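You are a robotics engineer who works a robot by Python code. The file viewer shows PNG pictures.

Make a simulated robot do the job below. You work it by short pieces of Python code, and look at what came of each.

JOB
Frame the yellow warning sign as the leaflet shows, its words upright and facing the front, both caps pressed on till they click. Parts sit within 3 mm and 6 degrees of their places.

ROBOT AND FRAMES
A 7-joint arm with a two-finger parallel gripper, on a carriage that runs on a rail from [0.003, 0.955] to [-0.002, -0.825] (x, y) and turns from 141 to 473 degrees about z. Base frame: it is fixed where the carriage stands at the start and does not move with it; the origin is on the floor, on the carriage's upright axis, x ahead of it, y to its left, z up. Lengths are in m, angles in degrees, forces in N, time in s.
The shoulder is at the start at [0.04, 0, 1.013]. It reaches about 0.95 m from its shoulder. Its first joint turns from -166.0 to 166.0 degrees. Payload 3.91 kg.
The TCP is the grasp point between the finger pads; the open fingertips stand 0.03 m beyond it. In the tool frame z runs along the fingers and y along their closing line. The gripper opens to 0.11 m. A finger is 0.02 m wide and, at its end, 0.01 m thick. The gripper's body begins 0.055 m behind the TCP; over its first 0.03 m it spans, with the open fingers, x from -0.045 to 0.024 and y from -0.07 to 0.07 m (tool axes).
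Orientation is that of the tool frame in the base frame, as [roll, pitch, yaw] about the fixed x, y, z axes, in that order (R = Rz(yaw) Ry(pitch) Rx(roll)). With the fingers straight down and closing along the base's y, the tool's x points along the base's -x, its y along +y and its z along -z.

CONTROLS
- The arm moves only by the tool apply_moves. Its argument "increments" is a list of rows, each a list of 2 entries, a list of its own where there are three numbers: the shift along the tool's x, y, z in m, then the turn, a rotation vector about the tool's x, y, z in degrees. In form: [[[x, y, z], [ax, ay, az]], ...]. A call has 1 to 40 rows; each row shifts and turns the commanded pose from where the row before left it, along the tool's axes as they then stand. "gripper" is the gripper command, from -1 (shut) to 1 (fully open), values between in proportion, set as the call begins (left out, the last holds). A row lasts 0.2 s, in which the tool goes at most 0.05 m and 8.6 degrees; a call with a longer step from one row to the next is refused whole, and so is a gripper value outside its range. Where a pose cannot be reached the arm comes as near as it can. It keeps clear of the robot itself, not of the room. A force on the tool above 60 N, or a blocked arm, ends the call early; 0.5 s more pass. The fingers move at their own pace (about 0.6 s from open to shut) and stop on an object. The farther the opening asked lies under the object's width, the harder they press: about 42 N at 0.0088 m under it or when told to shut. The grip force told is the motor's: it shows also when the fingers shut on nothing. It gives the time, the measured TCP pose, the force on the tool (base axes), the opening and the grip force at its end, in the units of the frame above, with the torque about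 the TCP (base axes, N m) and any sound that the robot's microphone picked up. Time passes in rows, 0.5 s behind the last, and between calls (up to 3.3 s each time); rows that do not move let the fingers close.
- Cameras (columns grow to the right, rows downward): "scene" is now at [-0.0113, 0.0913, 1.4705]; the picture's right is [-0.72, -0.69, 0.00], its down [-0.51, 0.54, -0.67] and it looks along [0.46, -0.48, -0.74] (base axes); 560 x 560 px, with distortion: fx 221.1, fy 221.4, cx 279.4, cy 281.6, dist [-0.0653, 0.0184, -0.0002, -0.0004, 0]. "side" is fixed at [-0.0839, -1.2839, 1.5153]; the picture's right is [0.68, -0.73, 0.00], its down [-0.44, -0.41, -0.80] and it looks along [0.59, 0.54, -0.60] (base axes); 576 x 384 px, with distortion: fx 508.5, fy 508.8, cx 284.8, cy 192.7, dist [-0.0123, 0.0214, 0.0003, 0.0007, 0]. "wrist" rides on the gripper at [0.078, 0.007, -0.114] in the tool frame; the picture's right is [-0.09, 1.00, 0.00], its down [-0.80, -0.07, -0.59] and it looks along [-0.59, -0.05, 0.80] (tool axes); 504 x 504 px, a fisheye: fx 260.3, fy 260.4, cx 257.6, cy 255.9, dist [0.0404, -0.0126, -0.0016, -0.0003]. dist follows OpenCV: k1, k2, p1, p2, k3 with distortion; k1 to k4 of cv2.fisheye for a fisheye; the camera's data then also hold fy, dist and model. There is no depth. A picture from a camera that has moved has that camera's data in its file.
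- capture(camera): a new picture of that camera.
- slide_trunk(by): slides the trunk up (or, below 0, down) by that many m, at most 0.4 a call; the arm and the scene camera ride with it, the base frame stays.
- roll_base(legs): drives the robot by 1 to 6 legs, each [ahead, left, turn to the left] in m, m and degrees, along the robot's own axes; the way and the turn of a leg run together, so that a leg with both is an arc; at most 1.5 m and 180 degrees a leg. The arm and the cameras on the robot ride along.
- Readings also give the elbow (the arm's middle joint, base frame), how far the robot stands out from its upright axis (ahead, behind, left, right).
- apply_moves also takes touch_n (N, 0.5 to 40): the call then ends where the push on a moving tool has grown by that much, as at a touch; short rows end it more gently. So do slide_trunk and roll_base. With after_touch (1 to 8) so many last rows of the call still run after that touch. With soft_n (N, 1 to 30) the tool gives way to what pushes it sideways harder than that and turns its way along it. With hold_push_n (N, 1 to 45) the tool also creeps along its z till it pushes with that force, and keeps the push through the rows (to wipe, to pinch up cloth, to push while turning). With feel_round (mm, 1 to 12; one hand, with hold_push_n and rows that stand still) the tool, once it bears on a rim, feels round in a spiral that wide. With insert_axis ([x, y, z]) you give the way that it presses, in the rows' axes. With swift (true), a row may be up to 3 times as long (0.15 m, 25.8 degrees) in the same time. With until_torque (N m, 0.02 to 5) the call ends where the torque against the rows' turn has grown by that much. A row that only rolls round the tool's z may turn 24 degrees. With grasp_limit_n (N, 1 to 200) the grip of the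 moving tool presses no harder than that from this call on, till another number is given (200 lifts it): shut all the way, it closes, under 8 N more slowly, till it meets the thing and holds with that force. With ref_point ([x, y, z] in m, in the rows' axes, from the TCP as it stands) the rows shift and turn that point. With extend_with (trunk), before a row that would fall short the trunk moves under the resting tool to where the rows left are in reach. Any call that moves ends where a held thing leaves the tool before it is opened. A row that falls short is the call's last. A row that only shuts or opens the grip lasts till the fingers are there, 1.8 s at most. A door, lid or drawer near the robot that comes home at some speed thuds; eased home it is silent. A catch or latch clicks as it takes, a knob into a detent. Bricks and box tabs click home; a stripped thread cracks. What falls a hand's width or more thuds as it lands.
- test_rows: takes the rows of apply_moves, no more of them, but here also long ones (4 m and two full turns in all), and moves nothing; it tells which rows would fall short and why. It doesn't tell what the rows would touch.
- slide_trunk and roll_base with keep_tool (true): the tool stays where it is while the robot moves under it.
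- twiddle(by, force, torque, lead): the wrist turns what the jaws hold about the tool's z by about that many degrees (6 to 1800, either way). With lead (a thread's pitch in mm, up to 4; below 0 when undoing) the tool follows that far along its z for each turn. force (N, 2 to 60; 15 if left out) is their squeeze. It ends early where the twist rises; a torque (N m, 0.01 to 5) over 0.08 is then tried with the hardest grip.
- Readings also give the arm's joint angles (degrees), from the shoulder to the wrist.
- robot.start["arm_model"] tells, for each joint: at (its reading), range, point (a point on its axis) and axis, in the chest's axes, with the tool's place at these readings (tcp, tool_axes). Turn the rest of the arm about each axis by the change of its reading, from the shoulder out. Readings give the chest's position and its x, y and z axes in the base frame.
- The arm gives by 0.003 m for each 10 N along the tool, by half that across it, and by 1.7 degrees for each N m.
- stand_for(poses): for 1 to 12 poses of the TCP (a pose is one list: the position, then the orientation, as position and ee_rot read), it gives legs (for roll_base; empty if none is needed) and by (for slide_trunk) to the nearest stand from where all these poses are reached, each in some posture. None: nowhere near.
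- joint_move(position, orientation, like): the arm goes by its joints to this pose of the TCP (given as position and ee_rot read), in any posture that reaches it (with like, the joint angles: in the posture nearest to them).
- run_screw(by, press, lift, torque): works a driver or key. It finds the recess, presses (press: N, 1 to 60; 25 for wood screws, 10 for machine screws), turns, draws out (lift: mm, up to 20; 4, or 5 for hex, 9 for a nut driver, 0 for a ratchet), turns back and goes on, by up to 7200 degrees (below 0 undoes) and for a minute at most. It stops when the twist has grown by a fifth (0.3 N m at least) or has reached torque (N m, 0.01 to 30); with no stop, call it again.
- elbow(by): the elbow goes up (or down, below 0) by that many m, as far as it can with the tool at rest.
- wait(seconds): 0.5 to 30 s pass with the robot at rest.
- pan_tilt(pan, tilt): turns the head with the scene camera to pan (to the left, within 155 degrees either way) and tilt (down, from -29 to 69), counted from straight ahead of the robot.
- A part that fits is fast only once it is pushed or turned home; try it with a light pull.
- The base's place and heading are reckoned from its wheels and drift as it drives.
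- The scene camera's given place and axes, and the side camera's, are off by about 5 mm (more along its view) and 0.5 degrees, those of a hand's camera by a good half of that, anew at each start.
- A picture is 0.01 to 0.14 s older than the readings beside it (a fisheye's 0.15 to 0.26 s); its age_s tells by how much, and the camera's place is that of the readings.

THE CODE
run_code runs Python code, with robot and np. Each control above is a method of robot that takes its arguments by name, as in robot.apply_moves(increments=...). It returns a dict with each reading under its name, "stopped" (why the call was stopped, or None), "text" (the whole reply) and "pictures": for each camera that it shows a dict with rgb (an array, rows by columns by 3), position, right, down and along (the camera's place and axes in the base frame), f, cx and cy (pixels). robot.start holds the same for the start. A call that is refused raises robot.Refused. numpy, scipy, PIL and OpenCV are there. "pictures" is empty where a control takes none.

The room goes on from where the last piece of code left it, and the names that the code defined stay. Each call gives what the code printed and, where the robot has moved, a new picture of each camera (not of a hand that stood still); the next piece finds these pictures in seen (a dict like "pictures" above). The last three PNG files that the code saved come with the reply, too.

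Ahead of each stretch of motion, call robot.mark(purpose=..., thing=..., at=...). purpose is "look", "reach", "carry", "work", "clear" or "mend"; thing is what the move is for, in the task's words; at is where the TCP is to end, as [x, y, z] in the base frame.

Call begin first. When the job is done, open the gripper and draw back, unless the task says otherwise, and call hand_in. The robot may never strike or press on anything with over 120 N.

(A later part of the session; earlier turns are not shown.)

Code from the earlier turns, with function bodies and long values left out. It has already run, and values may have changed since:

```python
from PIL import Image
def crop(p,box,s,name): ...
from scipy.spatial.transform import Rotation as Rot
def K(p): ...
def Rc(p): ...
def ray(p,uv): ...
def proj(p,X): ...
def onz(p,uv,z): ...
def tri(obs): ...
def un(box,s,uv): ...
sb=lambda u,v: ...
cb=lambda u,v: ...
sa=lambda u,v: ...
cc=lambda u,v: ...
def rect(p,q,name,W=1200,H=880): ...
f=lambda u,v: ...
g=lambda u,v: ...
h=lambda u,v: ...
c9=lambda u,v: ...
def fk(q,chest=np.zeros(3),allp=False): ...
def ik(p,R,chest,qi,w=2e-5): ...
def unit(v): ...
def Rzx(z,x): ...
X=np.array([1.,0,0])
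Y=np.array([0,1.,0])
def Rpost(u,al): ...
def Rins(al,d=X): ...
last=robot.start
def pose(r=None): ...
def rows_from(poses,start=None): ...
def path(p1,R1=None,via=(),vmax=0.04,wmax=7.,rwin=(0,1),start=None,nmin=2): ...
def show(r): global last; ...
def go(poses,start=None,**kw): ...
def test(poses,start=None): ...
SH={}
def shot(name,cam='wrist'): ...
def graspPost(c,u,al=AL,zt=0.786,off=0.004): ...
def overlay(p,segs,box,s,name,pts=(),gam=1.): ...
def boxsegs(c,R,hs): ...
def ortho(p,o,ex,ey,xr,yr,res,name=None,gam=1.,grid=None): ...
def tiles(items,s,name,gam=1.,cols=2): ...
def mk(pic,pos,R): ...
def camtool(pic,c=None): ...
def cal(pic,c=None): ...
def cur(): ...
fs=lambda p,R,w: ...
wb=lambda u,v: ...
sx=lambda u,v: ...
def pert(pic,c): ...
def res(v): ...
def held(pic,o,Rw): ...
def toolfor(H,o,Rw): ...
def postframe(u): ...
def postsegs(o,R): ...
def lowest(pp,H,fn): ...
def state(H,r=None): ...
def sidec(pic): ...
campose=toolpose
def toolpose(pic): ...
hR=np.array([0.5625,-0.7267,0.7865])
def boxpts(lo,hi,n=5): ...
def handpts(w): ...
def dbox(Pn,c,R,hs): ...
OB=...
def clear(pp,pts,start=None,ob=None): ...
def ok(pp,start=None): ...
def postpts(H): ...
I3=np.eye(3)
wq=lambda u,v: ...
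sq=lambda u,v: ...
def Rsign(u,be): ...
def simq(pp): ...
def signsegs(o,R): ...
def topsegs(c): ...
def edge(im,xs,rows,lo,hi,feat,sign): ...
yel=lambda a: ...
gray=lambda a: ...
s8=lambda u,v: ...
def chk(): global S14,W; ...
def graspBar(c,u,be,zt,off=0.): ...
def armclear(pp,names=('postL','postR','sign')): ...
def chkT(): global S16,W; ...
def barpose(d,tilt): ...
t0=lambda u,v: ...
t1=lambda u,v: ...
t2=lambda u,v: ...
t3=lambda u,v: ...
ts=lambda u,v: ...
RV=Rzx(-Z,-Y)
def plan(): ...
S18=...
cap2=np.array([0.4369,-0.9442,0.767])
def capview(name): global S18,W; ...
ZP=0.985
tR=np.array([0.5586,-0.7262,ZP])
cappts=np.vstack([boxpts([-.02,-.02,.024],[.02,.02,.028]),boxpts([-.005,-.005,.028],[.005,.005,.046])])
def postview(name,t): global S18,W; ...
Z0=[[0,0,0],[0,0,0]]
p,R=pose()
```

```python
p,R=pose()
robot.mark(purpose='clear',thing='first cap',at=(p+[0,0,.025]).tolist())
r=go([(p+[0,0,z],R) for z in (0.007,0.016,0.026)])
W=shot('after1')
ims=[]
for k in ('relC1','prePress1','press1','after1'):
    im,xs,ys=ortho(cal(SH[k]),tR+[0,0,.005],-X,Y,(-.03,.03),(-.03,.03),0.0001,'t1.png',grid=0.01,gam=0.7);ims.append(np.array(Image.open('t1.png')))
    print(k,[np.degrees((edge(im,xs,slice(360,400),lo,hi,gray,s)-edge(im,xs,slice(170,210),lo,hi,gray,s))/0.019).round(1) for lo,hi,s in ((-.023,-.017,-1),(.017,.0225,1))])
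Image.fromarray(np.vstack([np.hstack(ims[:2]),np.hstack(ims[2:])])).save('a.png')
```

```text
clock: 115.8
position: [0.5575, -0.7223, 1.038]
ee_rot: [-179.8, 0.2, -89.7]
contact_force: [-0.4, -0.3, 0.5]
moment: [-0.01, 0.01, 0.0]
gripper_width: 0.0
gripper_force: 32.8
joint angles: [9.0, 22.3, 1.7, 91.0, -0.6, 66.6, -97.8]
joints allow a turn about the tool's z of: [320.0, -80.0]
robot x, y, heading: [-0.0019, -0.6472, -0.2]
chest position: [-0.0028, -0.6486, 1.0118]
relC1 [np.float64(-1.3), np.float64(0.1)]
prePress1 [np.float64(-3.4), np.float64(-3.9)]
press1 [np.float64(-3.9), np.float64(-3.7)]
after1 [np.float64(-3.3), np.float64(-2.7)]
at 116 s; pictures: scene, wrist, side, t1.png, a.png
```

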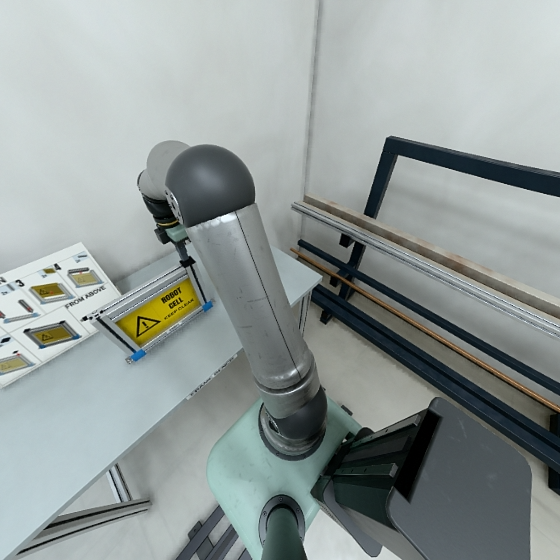

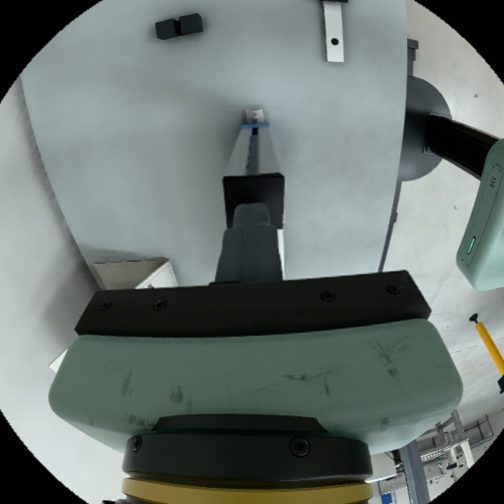

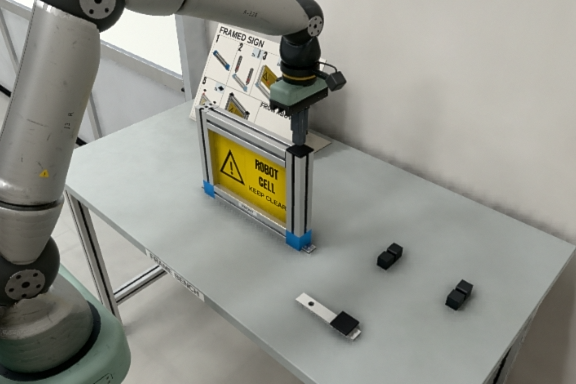

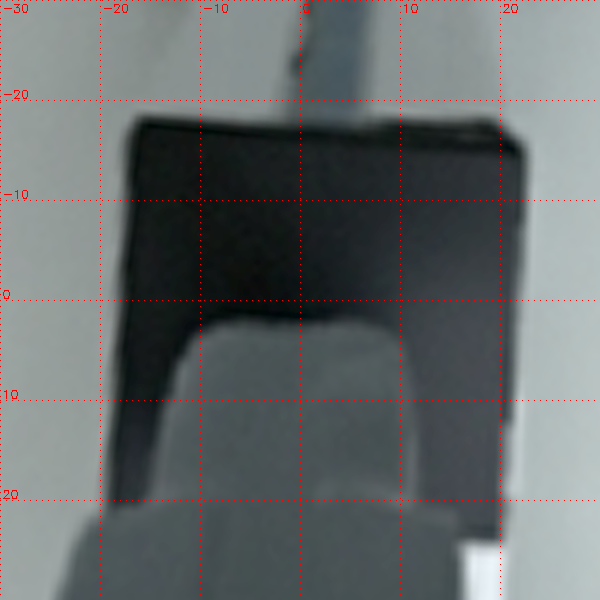

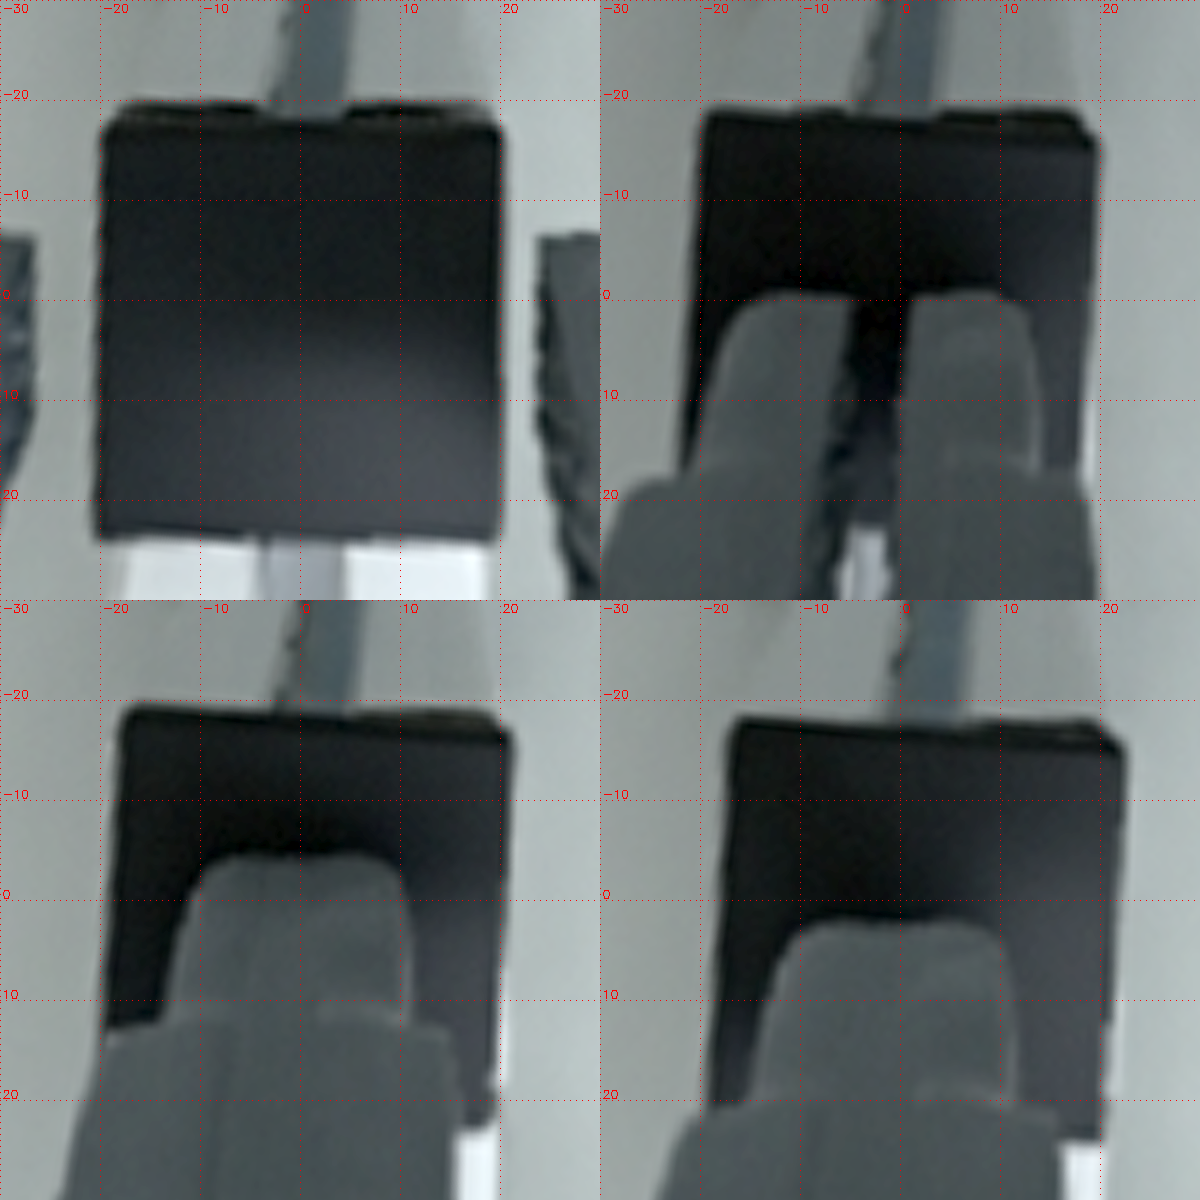

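```python
p,R=pose()
Ry=Rot.from_euler('z',-3,degrees=True).as_matrix()@RV
g1=np.array([tR[0]-0.0012,tR[1]+0.0036,1.0222])
robot.mark(purpose='work',thing='first cap',at=g1.tolist())
r=show(robot.apply_moves(increments=[Z0],gripper=-0.05))
r=go(path(g1,Ry,vmax=0.01));postview('chk1',tR)
```

```text
clock: 116.3
position: [0.5576, -0.7226, 1.0385]
ee_rot: [-179.8, 0.2, -89.7]
contact_force: [0.3, 0.3, 0.0]
mean force: [0.07, -0.29, 0.27]
moment: [-0.04, -0.02, 0.02]
gripper_width: 0.0526
gripper_force: 0.0
joint angles: [9.0, 22.3, 1.6, 90.9, -0.6, 66.6, -97.9]
joints allow a turn about the tool's z of: [320.0, -80.0]
robot x, y, heading: [-0.0019, -0.6472, -0.2]
chest position: [-0.0028, -0.6486, 1.0119]
clock: 117.2
position: [0.5596, -0.7227, 1.0213]
ee_rot: [179.8, -0.3, -93.2]
contact_force: [0.2, 0.6, -0.6]
moment: [0.0, 0.02, -0.01]
gripper_width: 0.0526
gripper_force: 0.1
joint angles: [8.3, 23.3, 1.0, 92.1, -0.7, 64.8, -94.3]
joints allow a turn about the tool's z of: [310.0, -120.0]
robot x, y, heading: [-0.0019, -0.6472, -0.2]
chest position: [-0.0029, -0.6486, 1.0119]
cap rel. post mm [ 0.9093  3.3792 12.3005] peg [ 0.8413  3.2886 -5.6992]
at 117 s; pictures: scene, wrist, side, t2.png, a.png, b.png
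```

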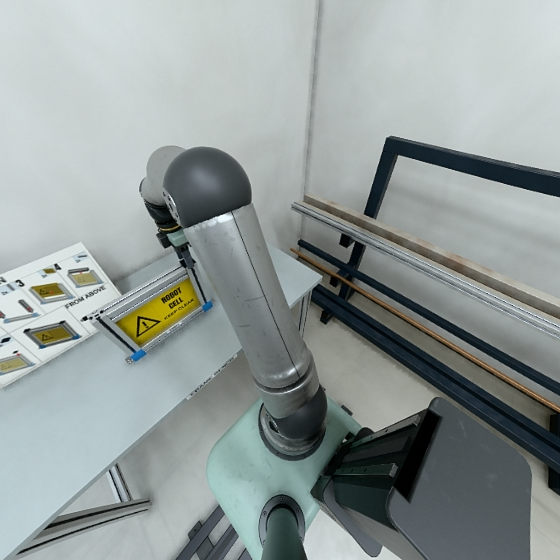

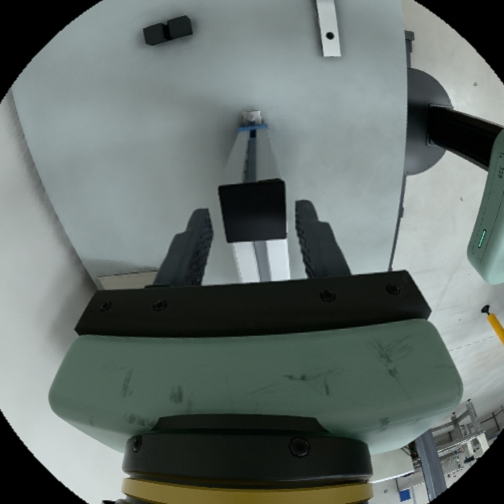

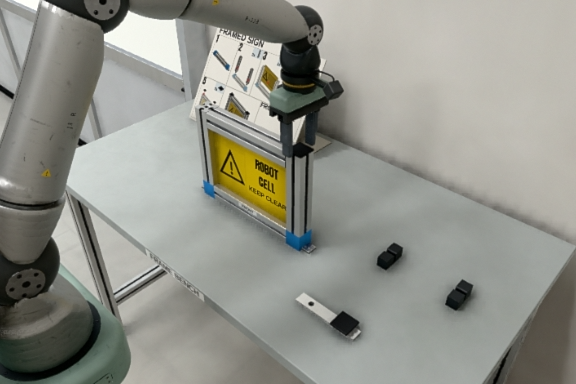

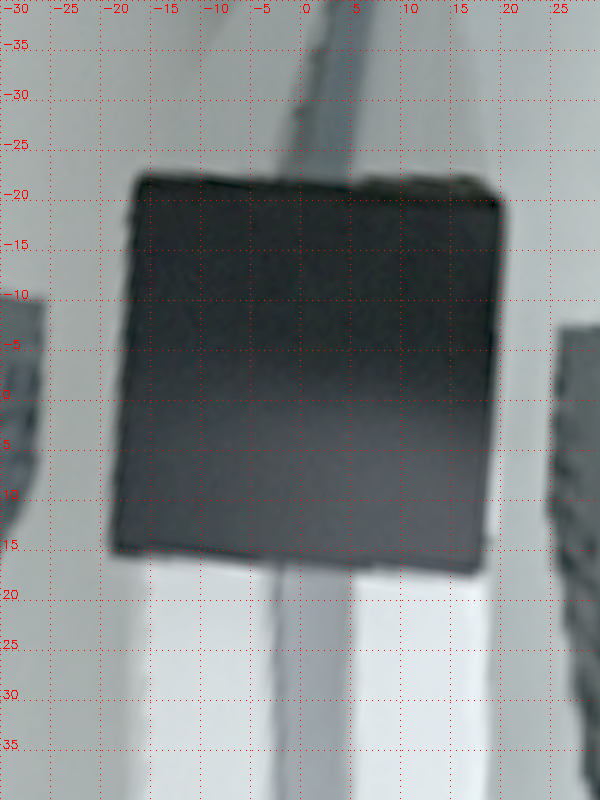

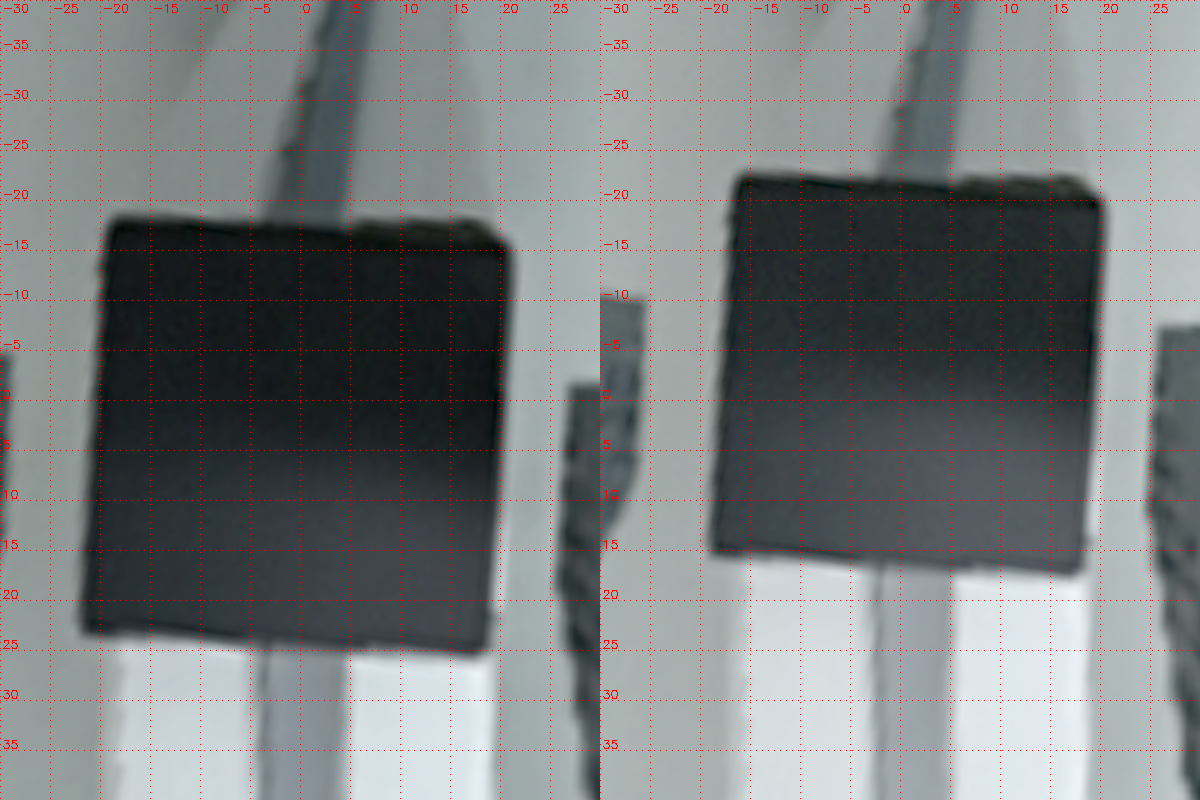

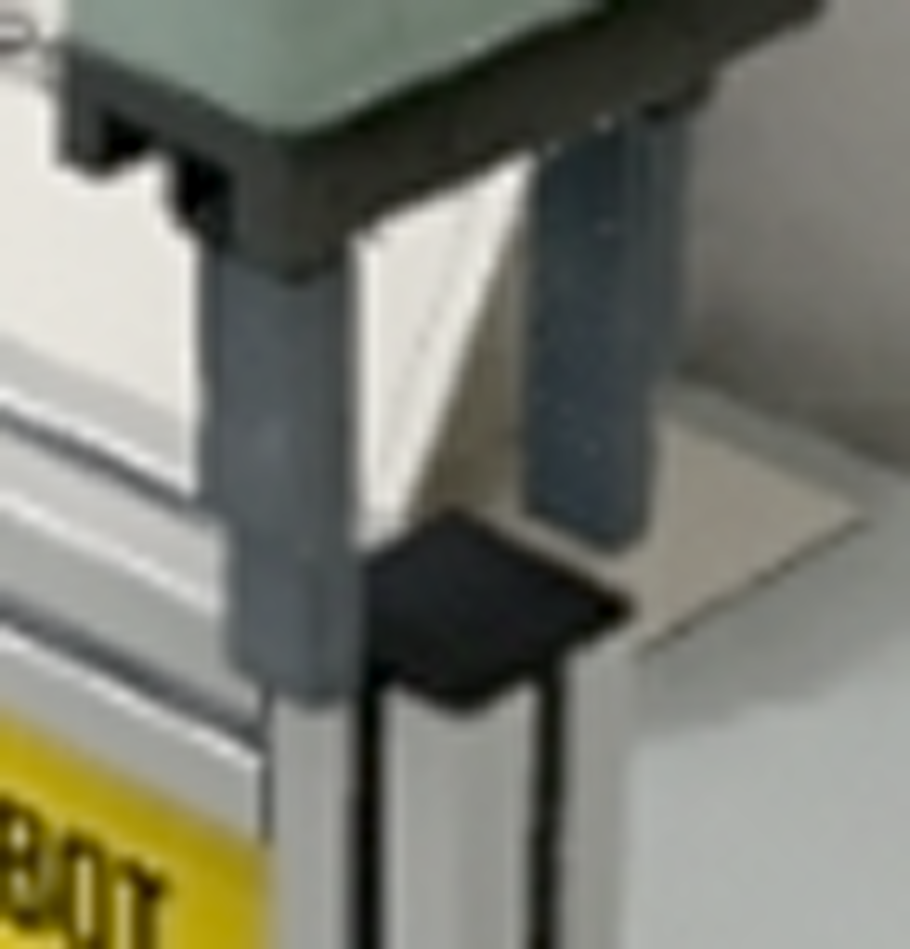

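```python
p,R=pose()
r=go([(p+[-0.0004,0,-0.0005],R)]*6,gripper=-1,grasp_limit_n=12)
Wa=shot('pull1a');Sa=shot('sa','side')
if 0.036<last['gripper_width']<0.042:
    p,R=pose()
    r=go([(p+[0,0,0.001],R)]+[(p+[0,0,0.002],R)]*4)
    Wb=shot('pull1b');Sb=shot('sb','side')
    tiles([(Wa,(200,160,305,265)),(Wb,(200,160,305,265))],6,'a.png',gam=0.6)
    tiles([(Sa,(275,125,325,255)),(Sb,(275,125,325,255))],9,'b.png',gam=0.7)
```

```text
clock: 119.3
position: [0.5579, -0.7237, 1.0224]
ee_rot: [179.8, -0.3, -93.2]
contact_force: [0.8, 0.1, 0.4]
mean force: [0.28, -0.15, 0.06]
moment: [-0.02, -0.05, 0.01]
gripper_width: 0.0397
gripper_force: 8.8
joint angles: [8.5, 23.1, 1.0, 92.3, -0.7, 64.7, -94.4]
joints allow a turn about the tool's z of: [310.0, -120.0]
robot x, y, heading: [-0.0019, -0.6472, -0.2]
chest position: [-0.0027, -0.6486, 1.0119]
clock: 120.4
position: [0.5584, -0.7253, 1.0227]
ee_rot: [179.8, -0.3, -93.2]
contact_force: [1.0, 0.3, -3.4]
mean force: [0.16, -0.05, -2.89]
moment: [0.02, 0.0, 0.02]
gripper_width: 0.0397
gripper_force: 8.8
joint angles: [8.5, 23.1, 1.0, 92.2, -0.7, 64.9, -94.4]
joints allow a turn about the tool's z of: [310.0, -120.0]
robot x, y, heading: [-0.0019, -0.6472, -0.2]
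chest position: [-0.0026, -0.6486, 1.0118]
at 120 s; pictures: scene, wrist, side, a.png, b.png
```

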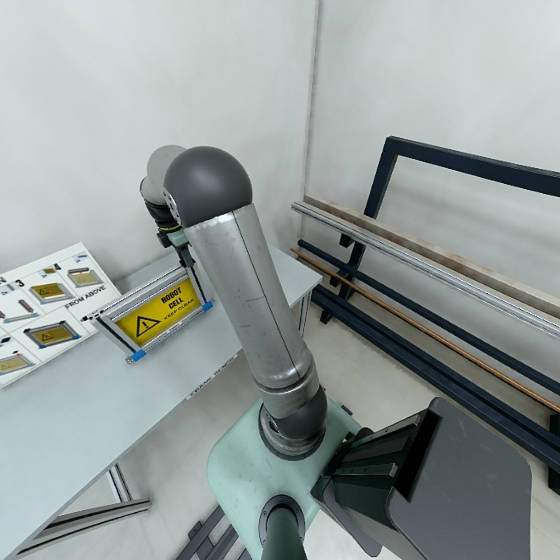

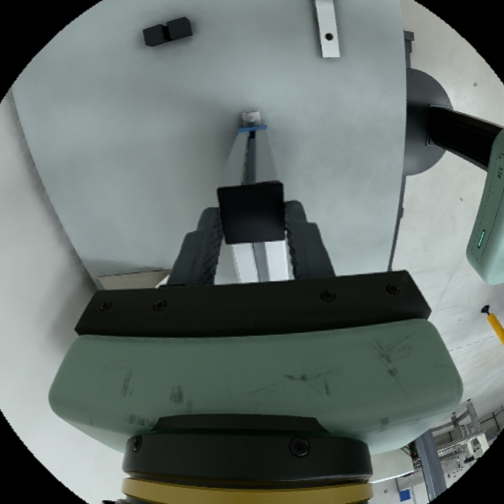

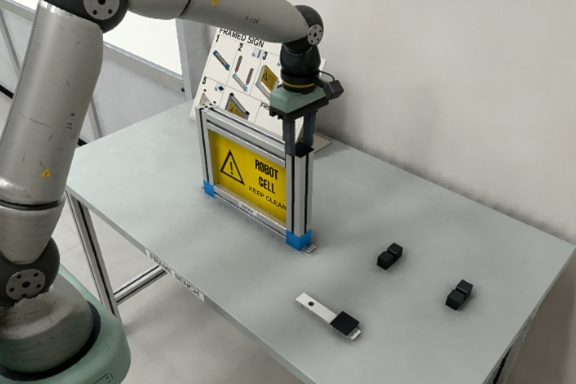

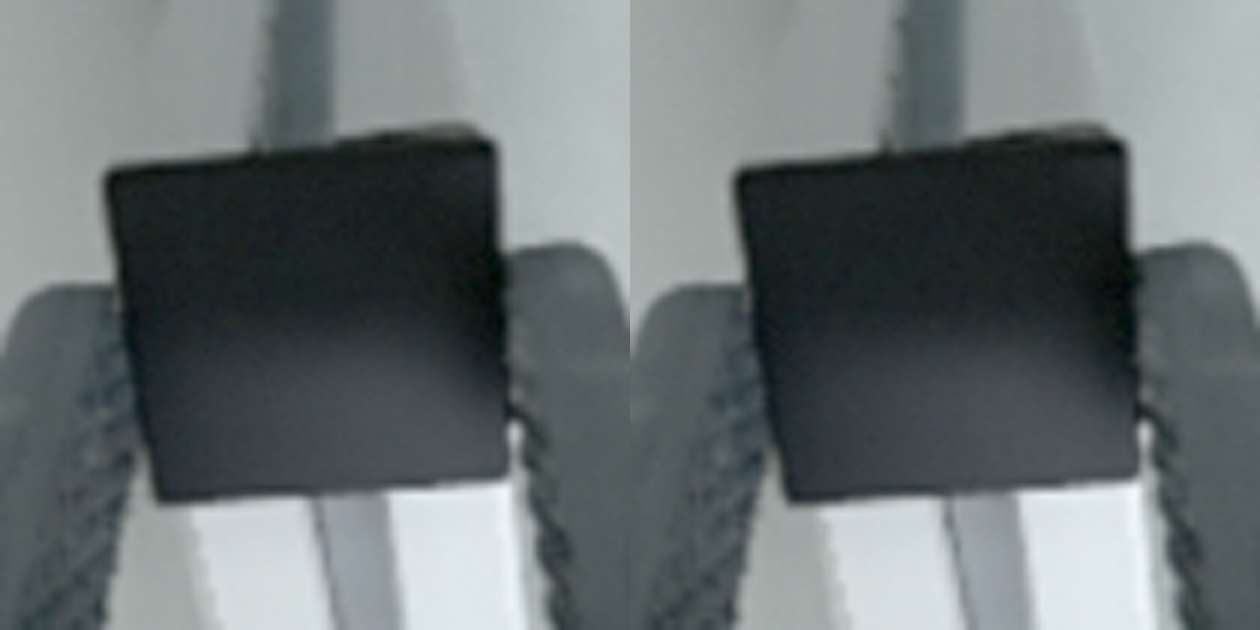

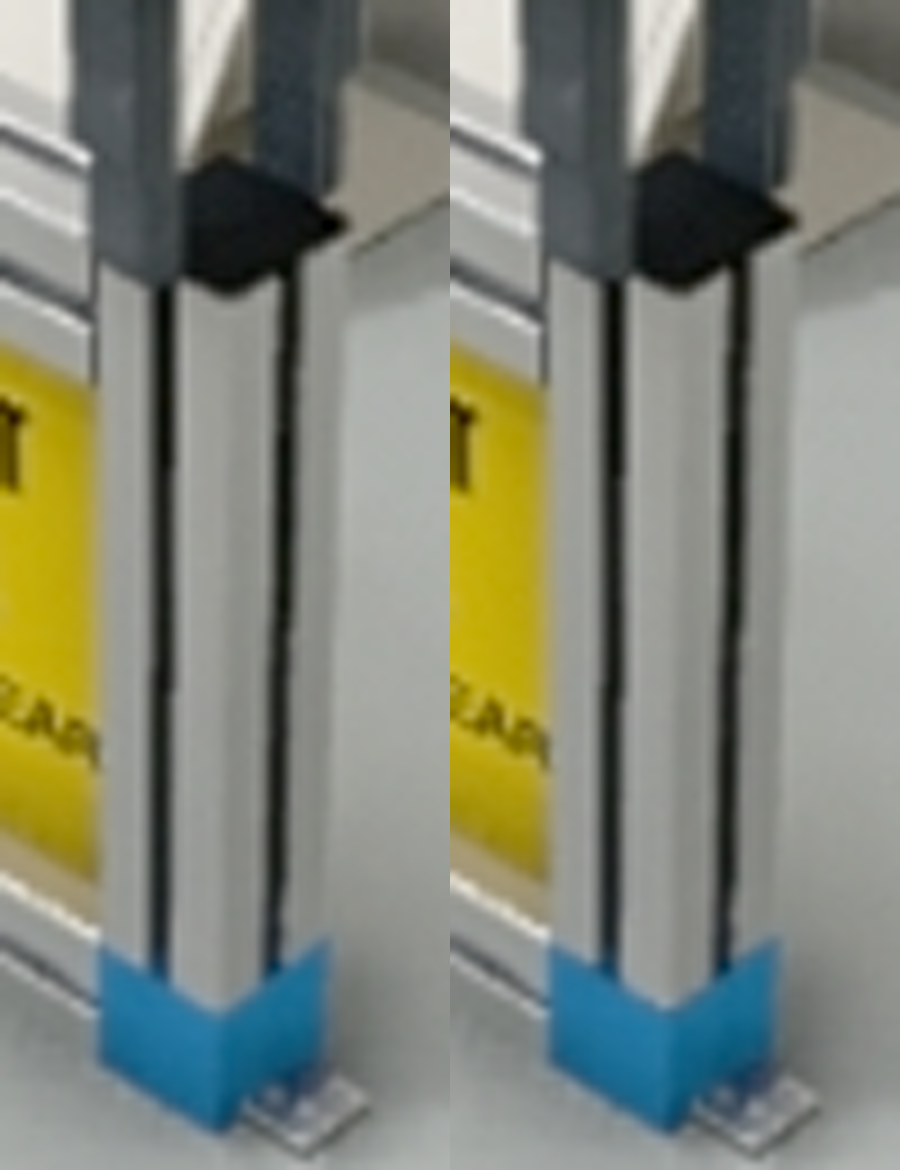

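```python
def capsize(pic,zp=0.0245,x0=0.):
    im,xs,ys=ortho(camtool(pic),[x0,0,zp],[0,1,0],[-1,0,0],(-.03,.03),(-.035,.035),0.0001)
    imT=im.transpose(1,0,2)
    top=edge(imT,ys,slice(130,230),-.03,-.012,gray,-1);bot=edge(imT,ys,slice(170,240),.008,.03,gray,1)
    i=int((top+.035)/.0001)
    l=edge(im,xs,slice(i+35,i+75),-.027,-.013,gray,-1);r_=edge(im,xs,slice(i+35,i+75),.013,.027,gray,1)
    return np.round(np.array([r_-l,(r_+l)/2,top,bot])*1000,2)
print('first grasp',capsize(SH['gripC1']),'pull',capsize(SH['pull1a']),'press',capsize(SH['press1']),'rel',capsize(SH['relC1']))
p,R=pose()
r=go([(p+[0,0.0005,-0.0025],R)])
robot.mark(purpose='clear',thing='first cap',at=(p+[0,0,.03]).tolist())
r=show(robot.apply_moves(increments=[Z0],gripper=0.15,grasp_limit_n=200))
OB['postR']=(hR+[-.002,0,.103],I3,np.array([.023,.022,.103]))
pre=cap2+[0,0,.047]
p,R=pose()
pp=path(pre,RV,via=[p+[0,0,.08],np.array([0.46,-0.90,1.06]),pre+[0,0,.12]],vmax=0.04)
if clear(pp[1:],handpts(.063),start=pp[0])>0.007 and ok(pp):
    robot.mark(purpose='reach',thing='second cap',at=(cap2+[0,0,.028]).tolist())
    r=go(pp);W=shot('preC2');print(pre,campose(W)[0])
    ortho(cal(W),cap2,-X,Y,(-.05,.05),(-.05,.05),0.00012,'a.png',grid=0.01,gam=0.6)
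    print(capsize(W,0.047))
```

```text
first grasp [ 40.03  -0.02 -22.79  19.7 ] pull [ 37.87   0.44 -24.22  14.79] press [ 37.04   1.73 -26.8   26.19] rel [ 39.15   1.88 -24.91  17.46]
clock: 120.9
position: [0.5585, -0.7244, 1.0225]
ee_rot: [179.8, -0.3, -93.2]
contact_force: [1.1, 0.1, -0.1]
moment: [-0.06, 0.06, 0.01]
gripper_width: 0.0397
gripper_force: 8.2
joint angles: [8.4, 23.3, 1.0, 92.1, -0.8, 64.9, -94.3]
joints allow a turn about the tool's z of: [310.0, -120.0]
robot x, y, heading: [-0.0019, -0.6472, -0.2]
chest position: [-0.0028, -0.6486, 1.0119]
clock: 121.5
position: [0.5595, -0.7242, 1.0205]
ee_rot: [-179.9, -0.1, -93.1]
contact_force: [0.2, 0.4, 0.4]
mean force: [-0.13, -0.39, -0.11]
moment: [-0.02, 0.0, -0.01]
gripper_width: 0.0635
gripper_force: 0.1
joint angles: [8.6, 23.2, 1.1, 92.4, -0.5, 64.4, -94.6]
joints allow a turn about the tool's z of: [310.0, -120.0]
robot x, y, heading: [-0.0019, -0.6472, -0.2]
chest position: [-0.0028, -0.6486, 1.0119]
{'table': (0.0375, 11), 'base': (0.177, 11), 'postR': (0.0131, 0), 'leaf': (0.3299, 0), 'postL': (0.2391, 0), 'sign': (0.0528, 0), 'topbar': (0.0237, 0)}
13 every row is in reach
clock: 124.5
position: [0.4367, -0.9456, 0.815]
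ee_rot: [-180.0, -0.1, -90.2]
contact_force: [-0.4, 0.3, 0.0]
moment: [0.0, -0.01, 0.0]
gripper_width: 0.0635
gripper_force: 0.0
joint angles: [33.2, 37.1, -4.0, 108.3, 4.2, 34.7, -130.1]
joints allow a turn about the tool's z of: [350.0, -100.0]
robot x, y, heading: [-0.0019, -0.6472, -0.2]
chest position: [-0.0027, -0.6486, 1.0123]
[ 0.4369 -0.9442  0.814 ] [ 0.4357 -0.9455  0.8136]
[ 39.15  -2.62 -22.01  18.71]
at 125 s; pictures: scene, wrist, side, a.png
```

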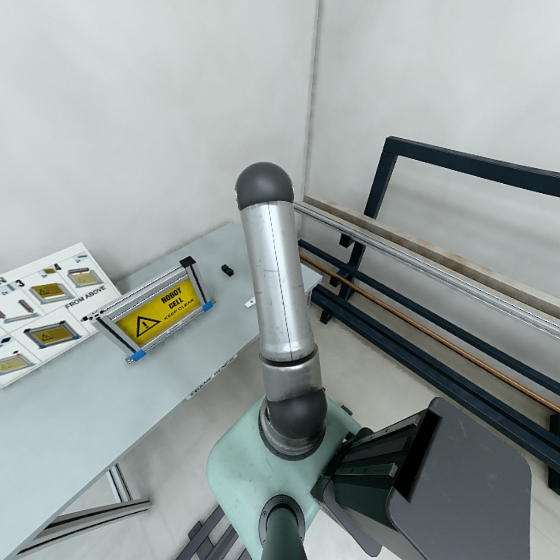

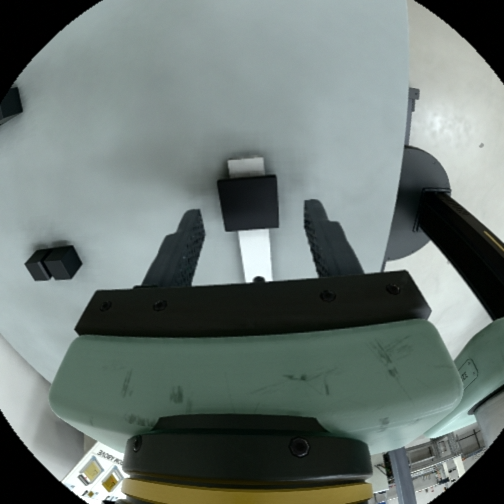

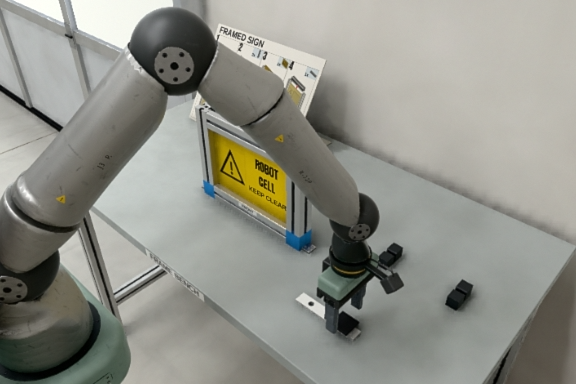

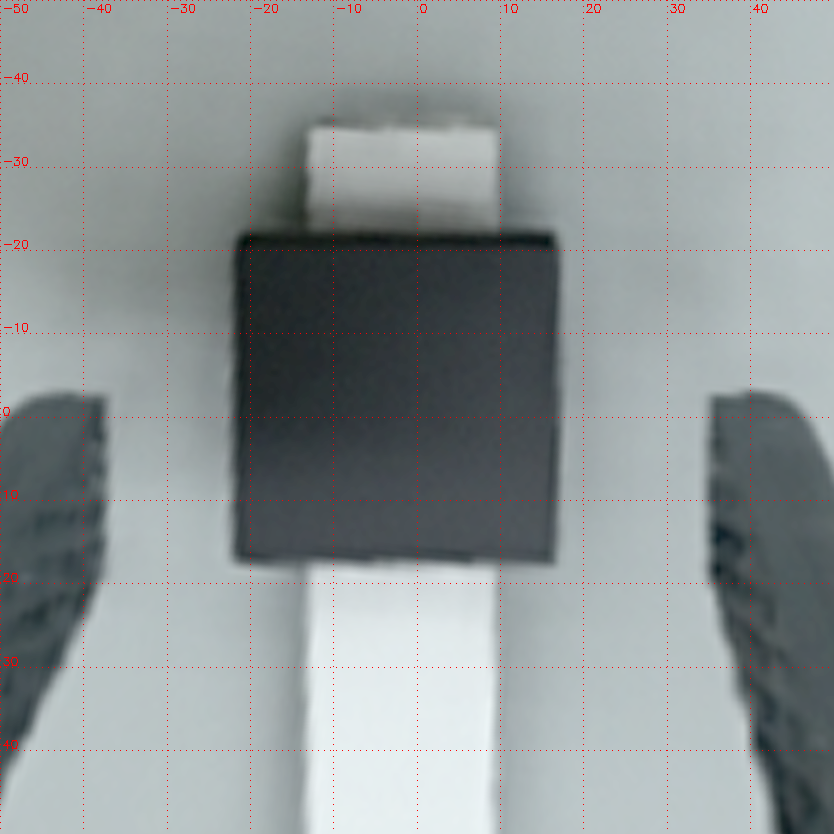

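```python
p,R=pose()
r=go(path(p+[0.0024,-0.0009,-0.0183],RV,vmax=0.01),gripper=0.0)
capview('atC2');s=capsize(W);print(s,'overlap mm',137.8*39.3*(1/37.04-1/s[0]),' first:',capsize(SH['atC1']),capsize(SH['chk1']))
```

```text
clock: 125.4
position: [0.4385, -0.9448, 0.7967]
ee_rot: [-180.0, -0.1, -90.2]
contact_force: [1.4, -0.7, 0.5]
moment: [-0.02, 0.03, 0.03]
gripper_width: 0.0555
gripper_force: 0.1
joint angles: [33.2, 39.4, -3.7, 107.7, 4.2, 33.0, -129.8]
joints allow a turn about the tool's z of: [350.0, -100.0]
robot x, y, heading: [-0.0019, -0.6472, -0.2]
chest position: [-0.0028, -0.6486, 1.0123]
[ 38.09   1.46 -22.94  15.61] overlap mm 4.030408966600084  first: [ 39.65  -0.43 -24.09  19.11] [ 38.18   1.44 -25.39  13.67]
at 125 s; pictures: scene, wrist, side, a.png, b.png
```

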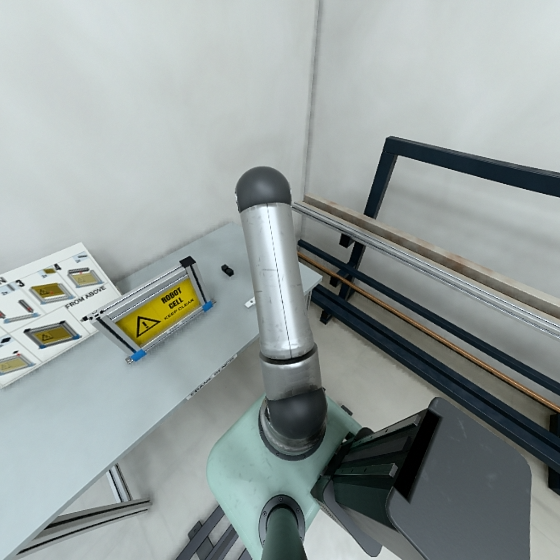

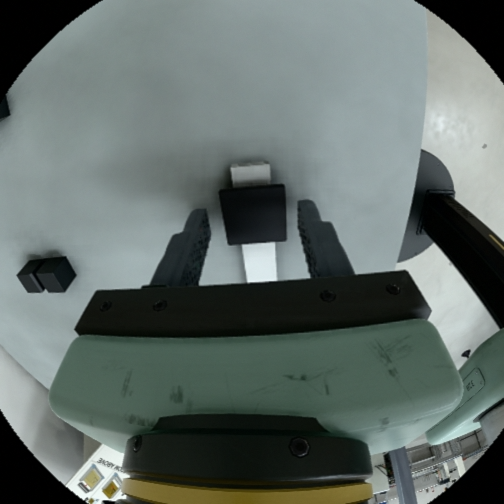

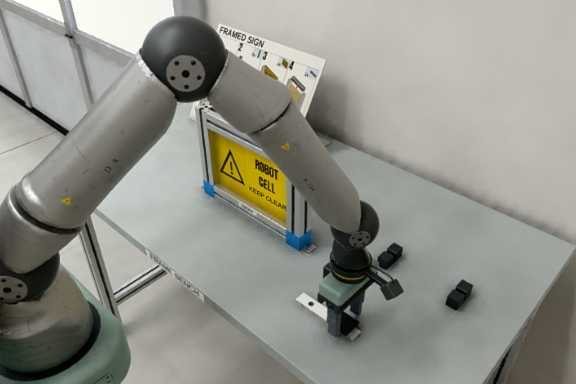

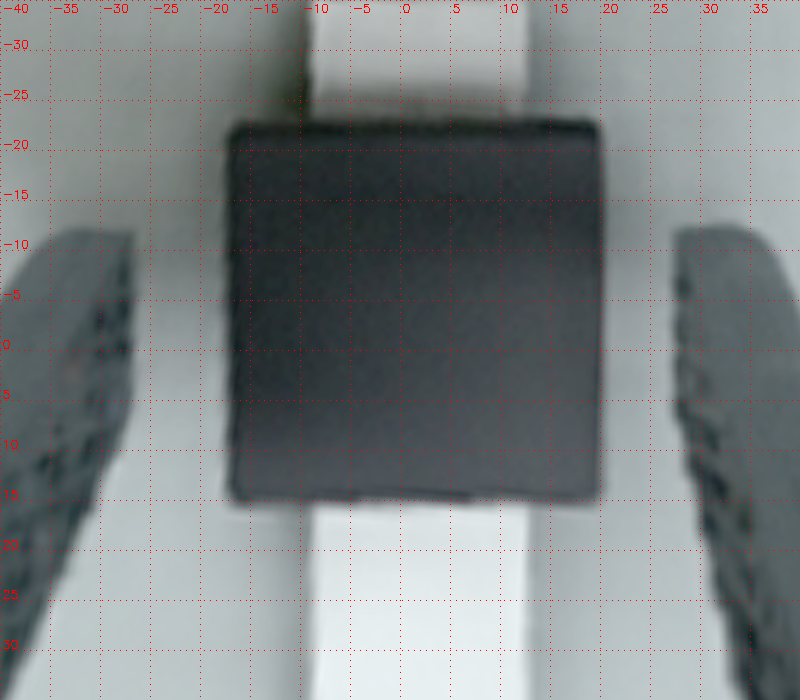

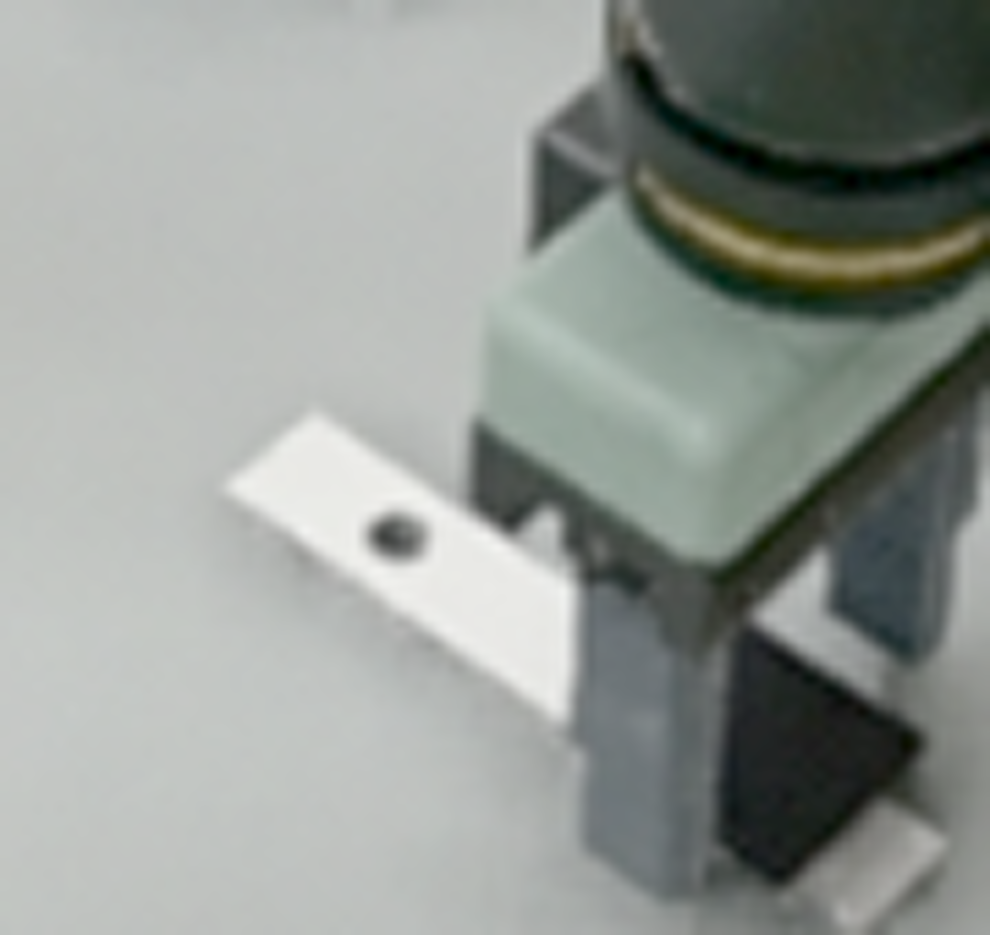

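```python
p,R=pose()
r=go([(p+[-0.001,-0.0004,0],R)]*6,gripper=-1,grasp_limit_n=35)
capview('gripC2');print(capsize(W))
```

```text
clock: 126.7
position: [0.4378, -0.9446, 0.7958]
ee_rot: [-180.0, -0.1, -90.2]
contact_force: [0.4, 0.0, 0.3]
mean force: [0.21, -0.13, 0.02]
moment: [0.02, -0.03, 0.01]
gripper_width: 0.0387
gripper_force: 32.6
joint angles: [33.3, 39.2, -3.6, 108.0, 4.1, 32.9, -129.9]
joints allow a turn about the tool's z of: [350.0, -100.0]
robot x, y, heading: [-0.0019, -0.6472, -0.2]
chest position: [-0.0028, -0.6486, 1.0123]
[ 38.04   0.35 -23.86  16.67]
at 127 s; pictures: scene, wrist, side, a.png, b.png
```

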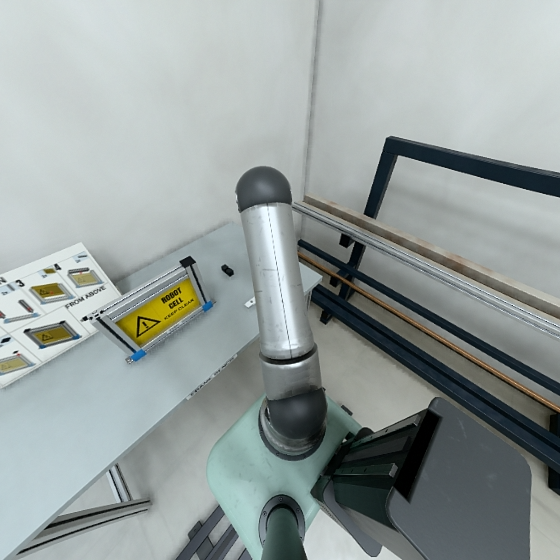

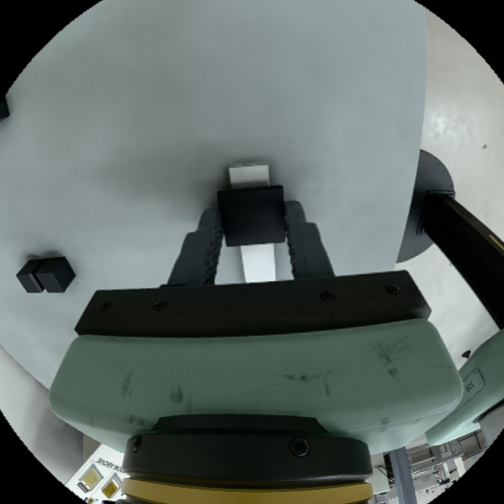

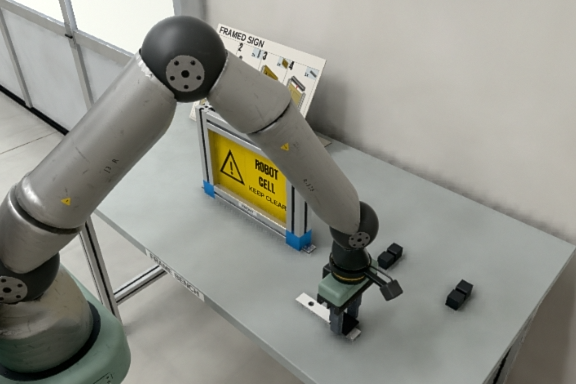

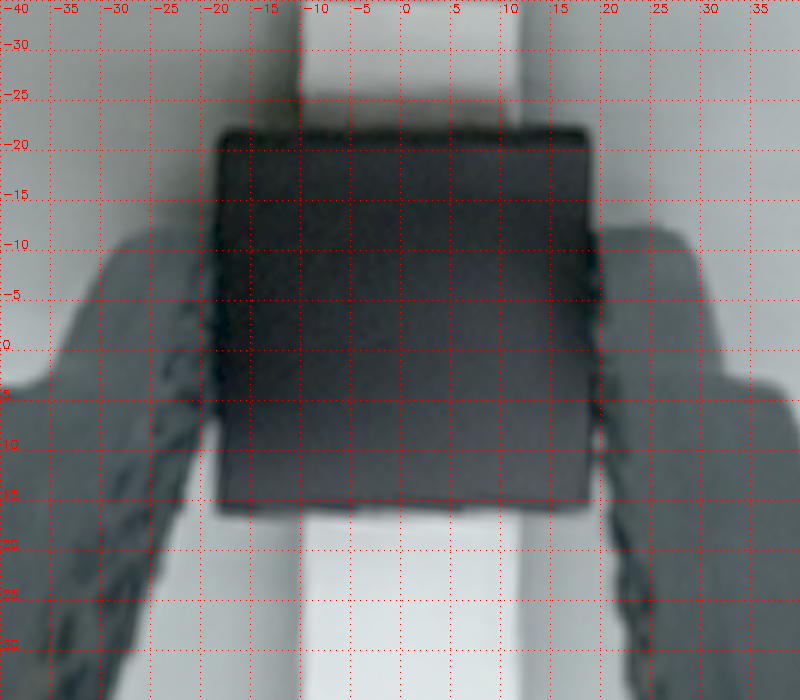

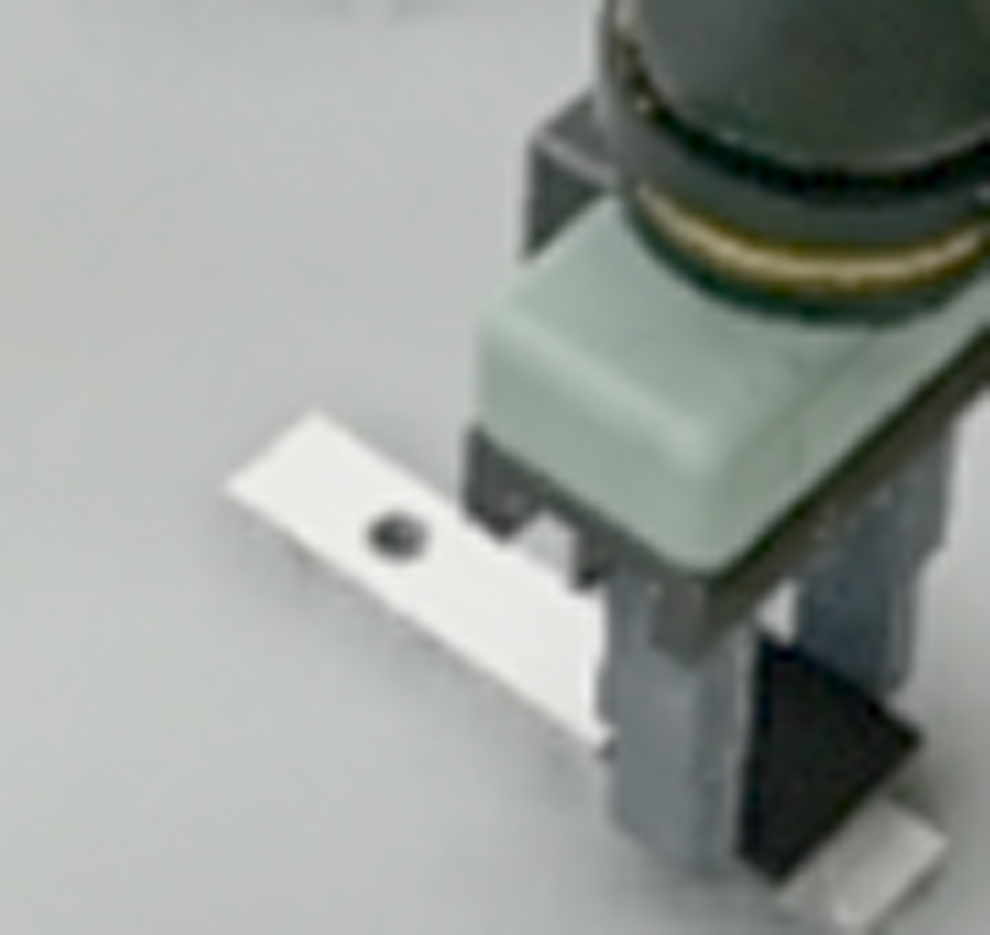

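```python
ZC=0.0293
tL=np.array([0.5582,-0.4440,ZP])
def postview(name,t):
    global W,S18
    W=shot(name);S18=shot('side18','side');Cc=shot('sc','scene');p,R=pose();print('cap rel. post mm',(p+R@[0,0,ZC]-t)*1000,capsize(W))
    ortho(cal(W),t,-X,Y,(-.03,.03),(-.04,.04),0.0001,'t1.png',grid=0.005,gam=0.7)
    ortho(cal(W),np.r_[t[:2],(p+R@[0,0,ZC])[2]],-X,Y,(-.03,.03),(-.04,.04),0.0001,'t2.png',grid=0.005,gam=0.55)
    Image.fromarray(np.hstack([np.array(Image.open('t1.png')),np.array(Image.open('t2.png'))])).save('a.png')
    u,v=np.int32(proj(sidec(S18),t))
    tiles([(S18,(u-25,v-35,u+30,v+20))],16,'b.png',gam=0.7,cols=1)
    tiles([(Cc,(70,285,125,340))],16,'c.png',gam=0.7,cols=1)
p,R=pose();p1=tL+[0,0,ZC+.028]
pp=path(p1,RV,via=[p+[0,0,.15],np.array([0.44,-0.80,1.09]),p1+[-.03,-.03,.07]],vmax=0.045)
a=clear(pp[1:],np.vstack([handpts(.039),cappts+[0,0,.005]]),start=pp[0])
if a>0.002 and ok(pp):
    robot.mark(purpose='carry',thing='second cap',at=(tL+[0,0,.036]).tolist())
    r=go(pp);postview('overC2',tL)
```

```text
{'table': (0.0152, 0), 'base': (0.1757, 0), 'postR': (0.0417, 8), 'leaf': (0.2781, 16), 'postL': (0.0048, 16), 'sign': (0.0345, 16), 'topbar': (0.0176, 15)}
18 every row is in reach
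clock: 130.7
position: [0.5521, -0.4395, 1.045]
ee_rot: [179.9, 0.2, -89.6]
contact_force: [-0.5, -0.3, -0.6]
moment: [-0.01, -0.02, -0.01]
gripper_width: 0.0387
gripper_force: 32.7
joint angles: [-12.5, 27.1, 14.2, 83.0, -6.7, 70.8, -63.3]
joints allow a turn about the tool's z of: [280.0, -140.0]
robot x, y, heading: [-0.0019, -0.6472, -0.2]
chest position: [-0.0028, -0.6486, 1.0123]
cap rel. post mm [-6.1519  4.6019 30.7002] [ 37.88   0.35 -22.44  16.66]
at 131 s; pictures: scene, wrist, side, a.png, b.png, c.png
```

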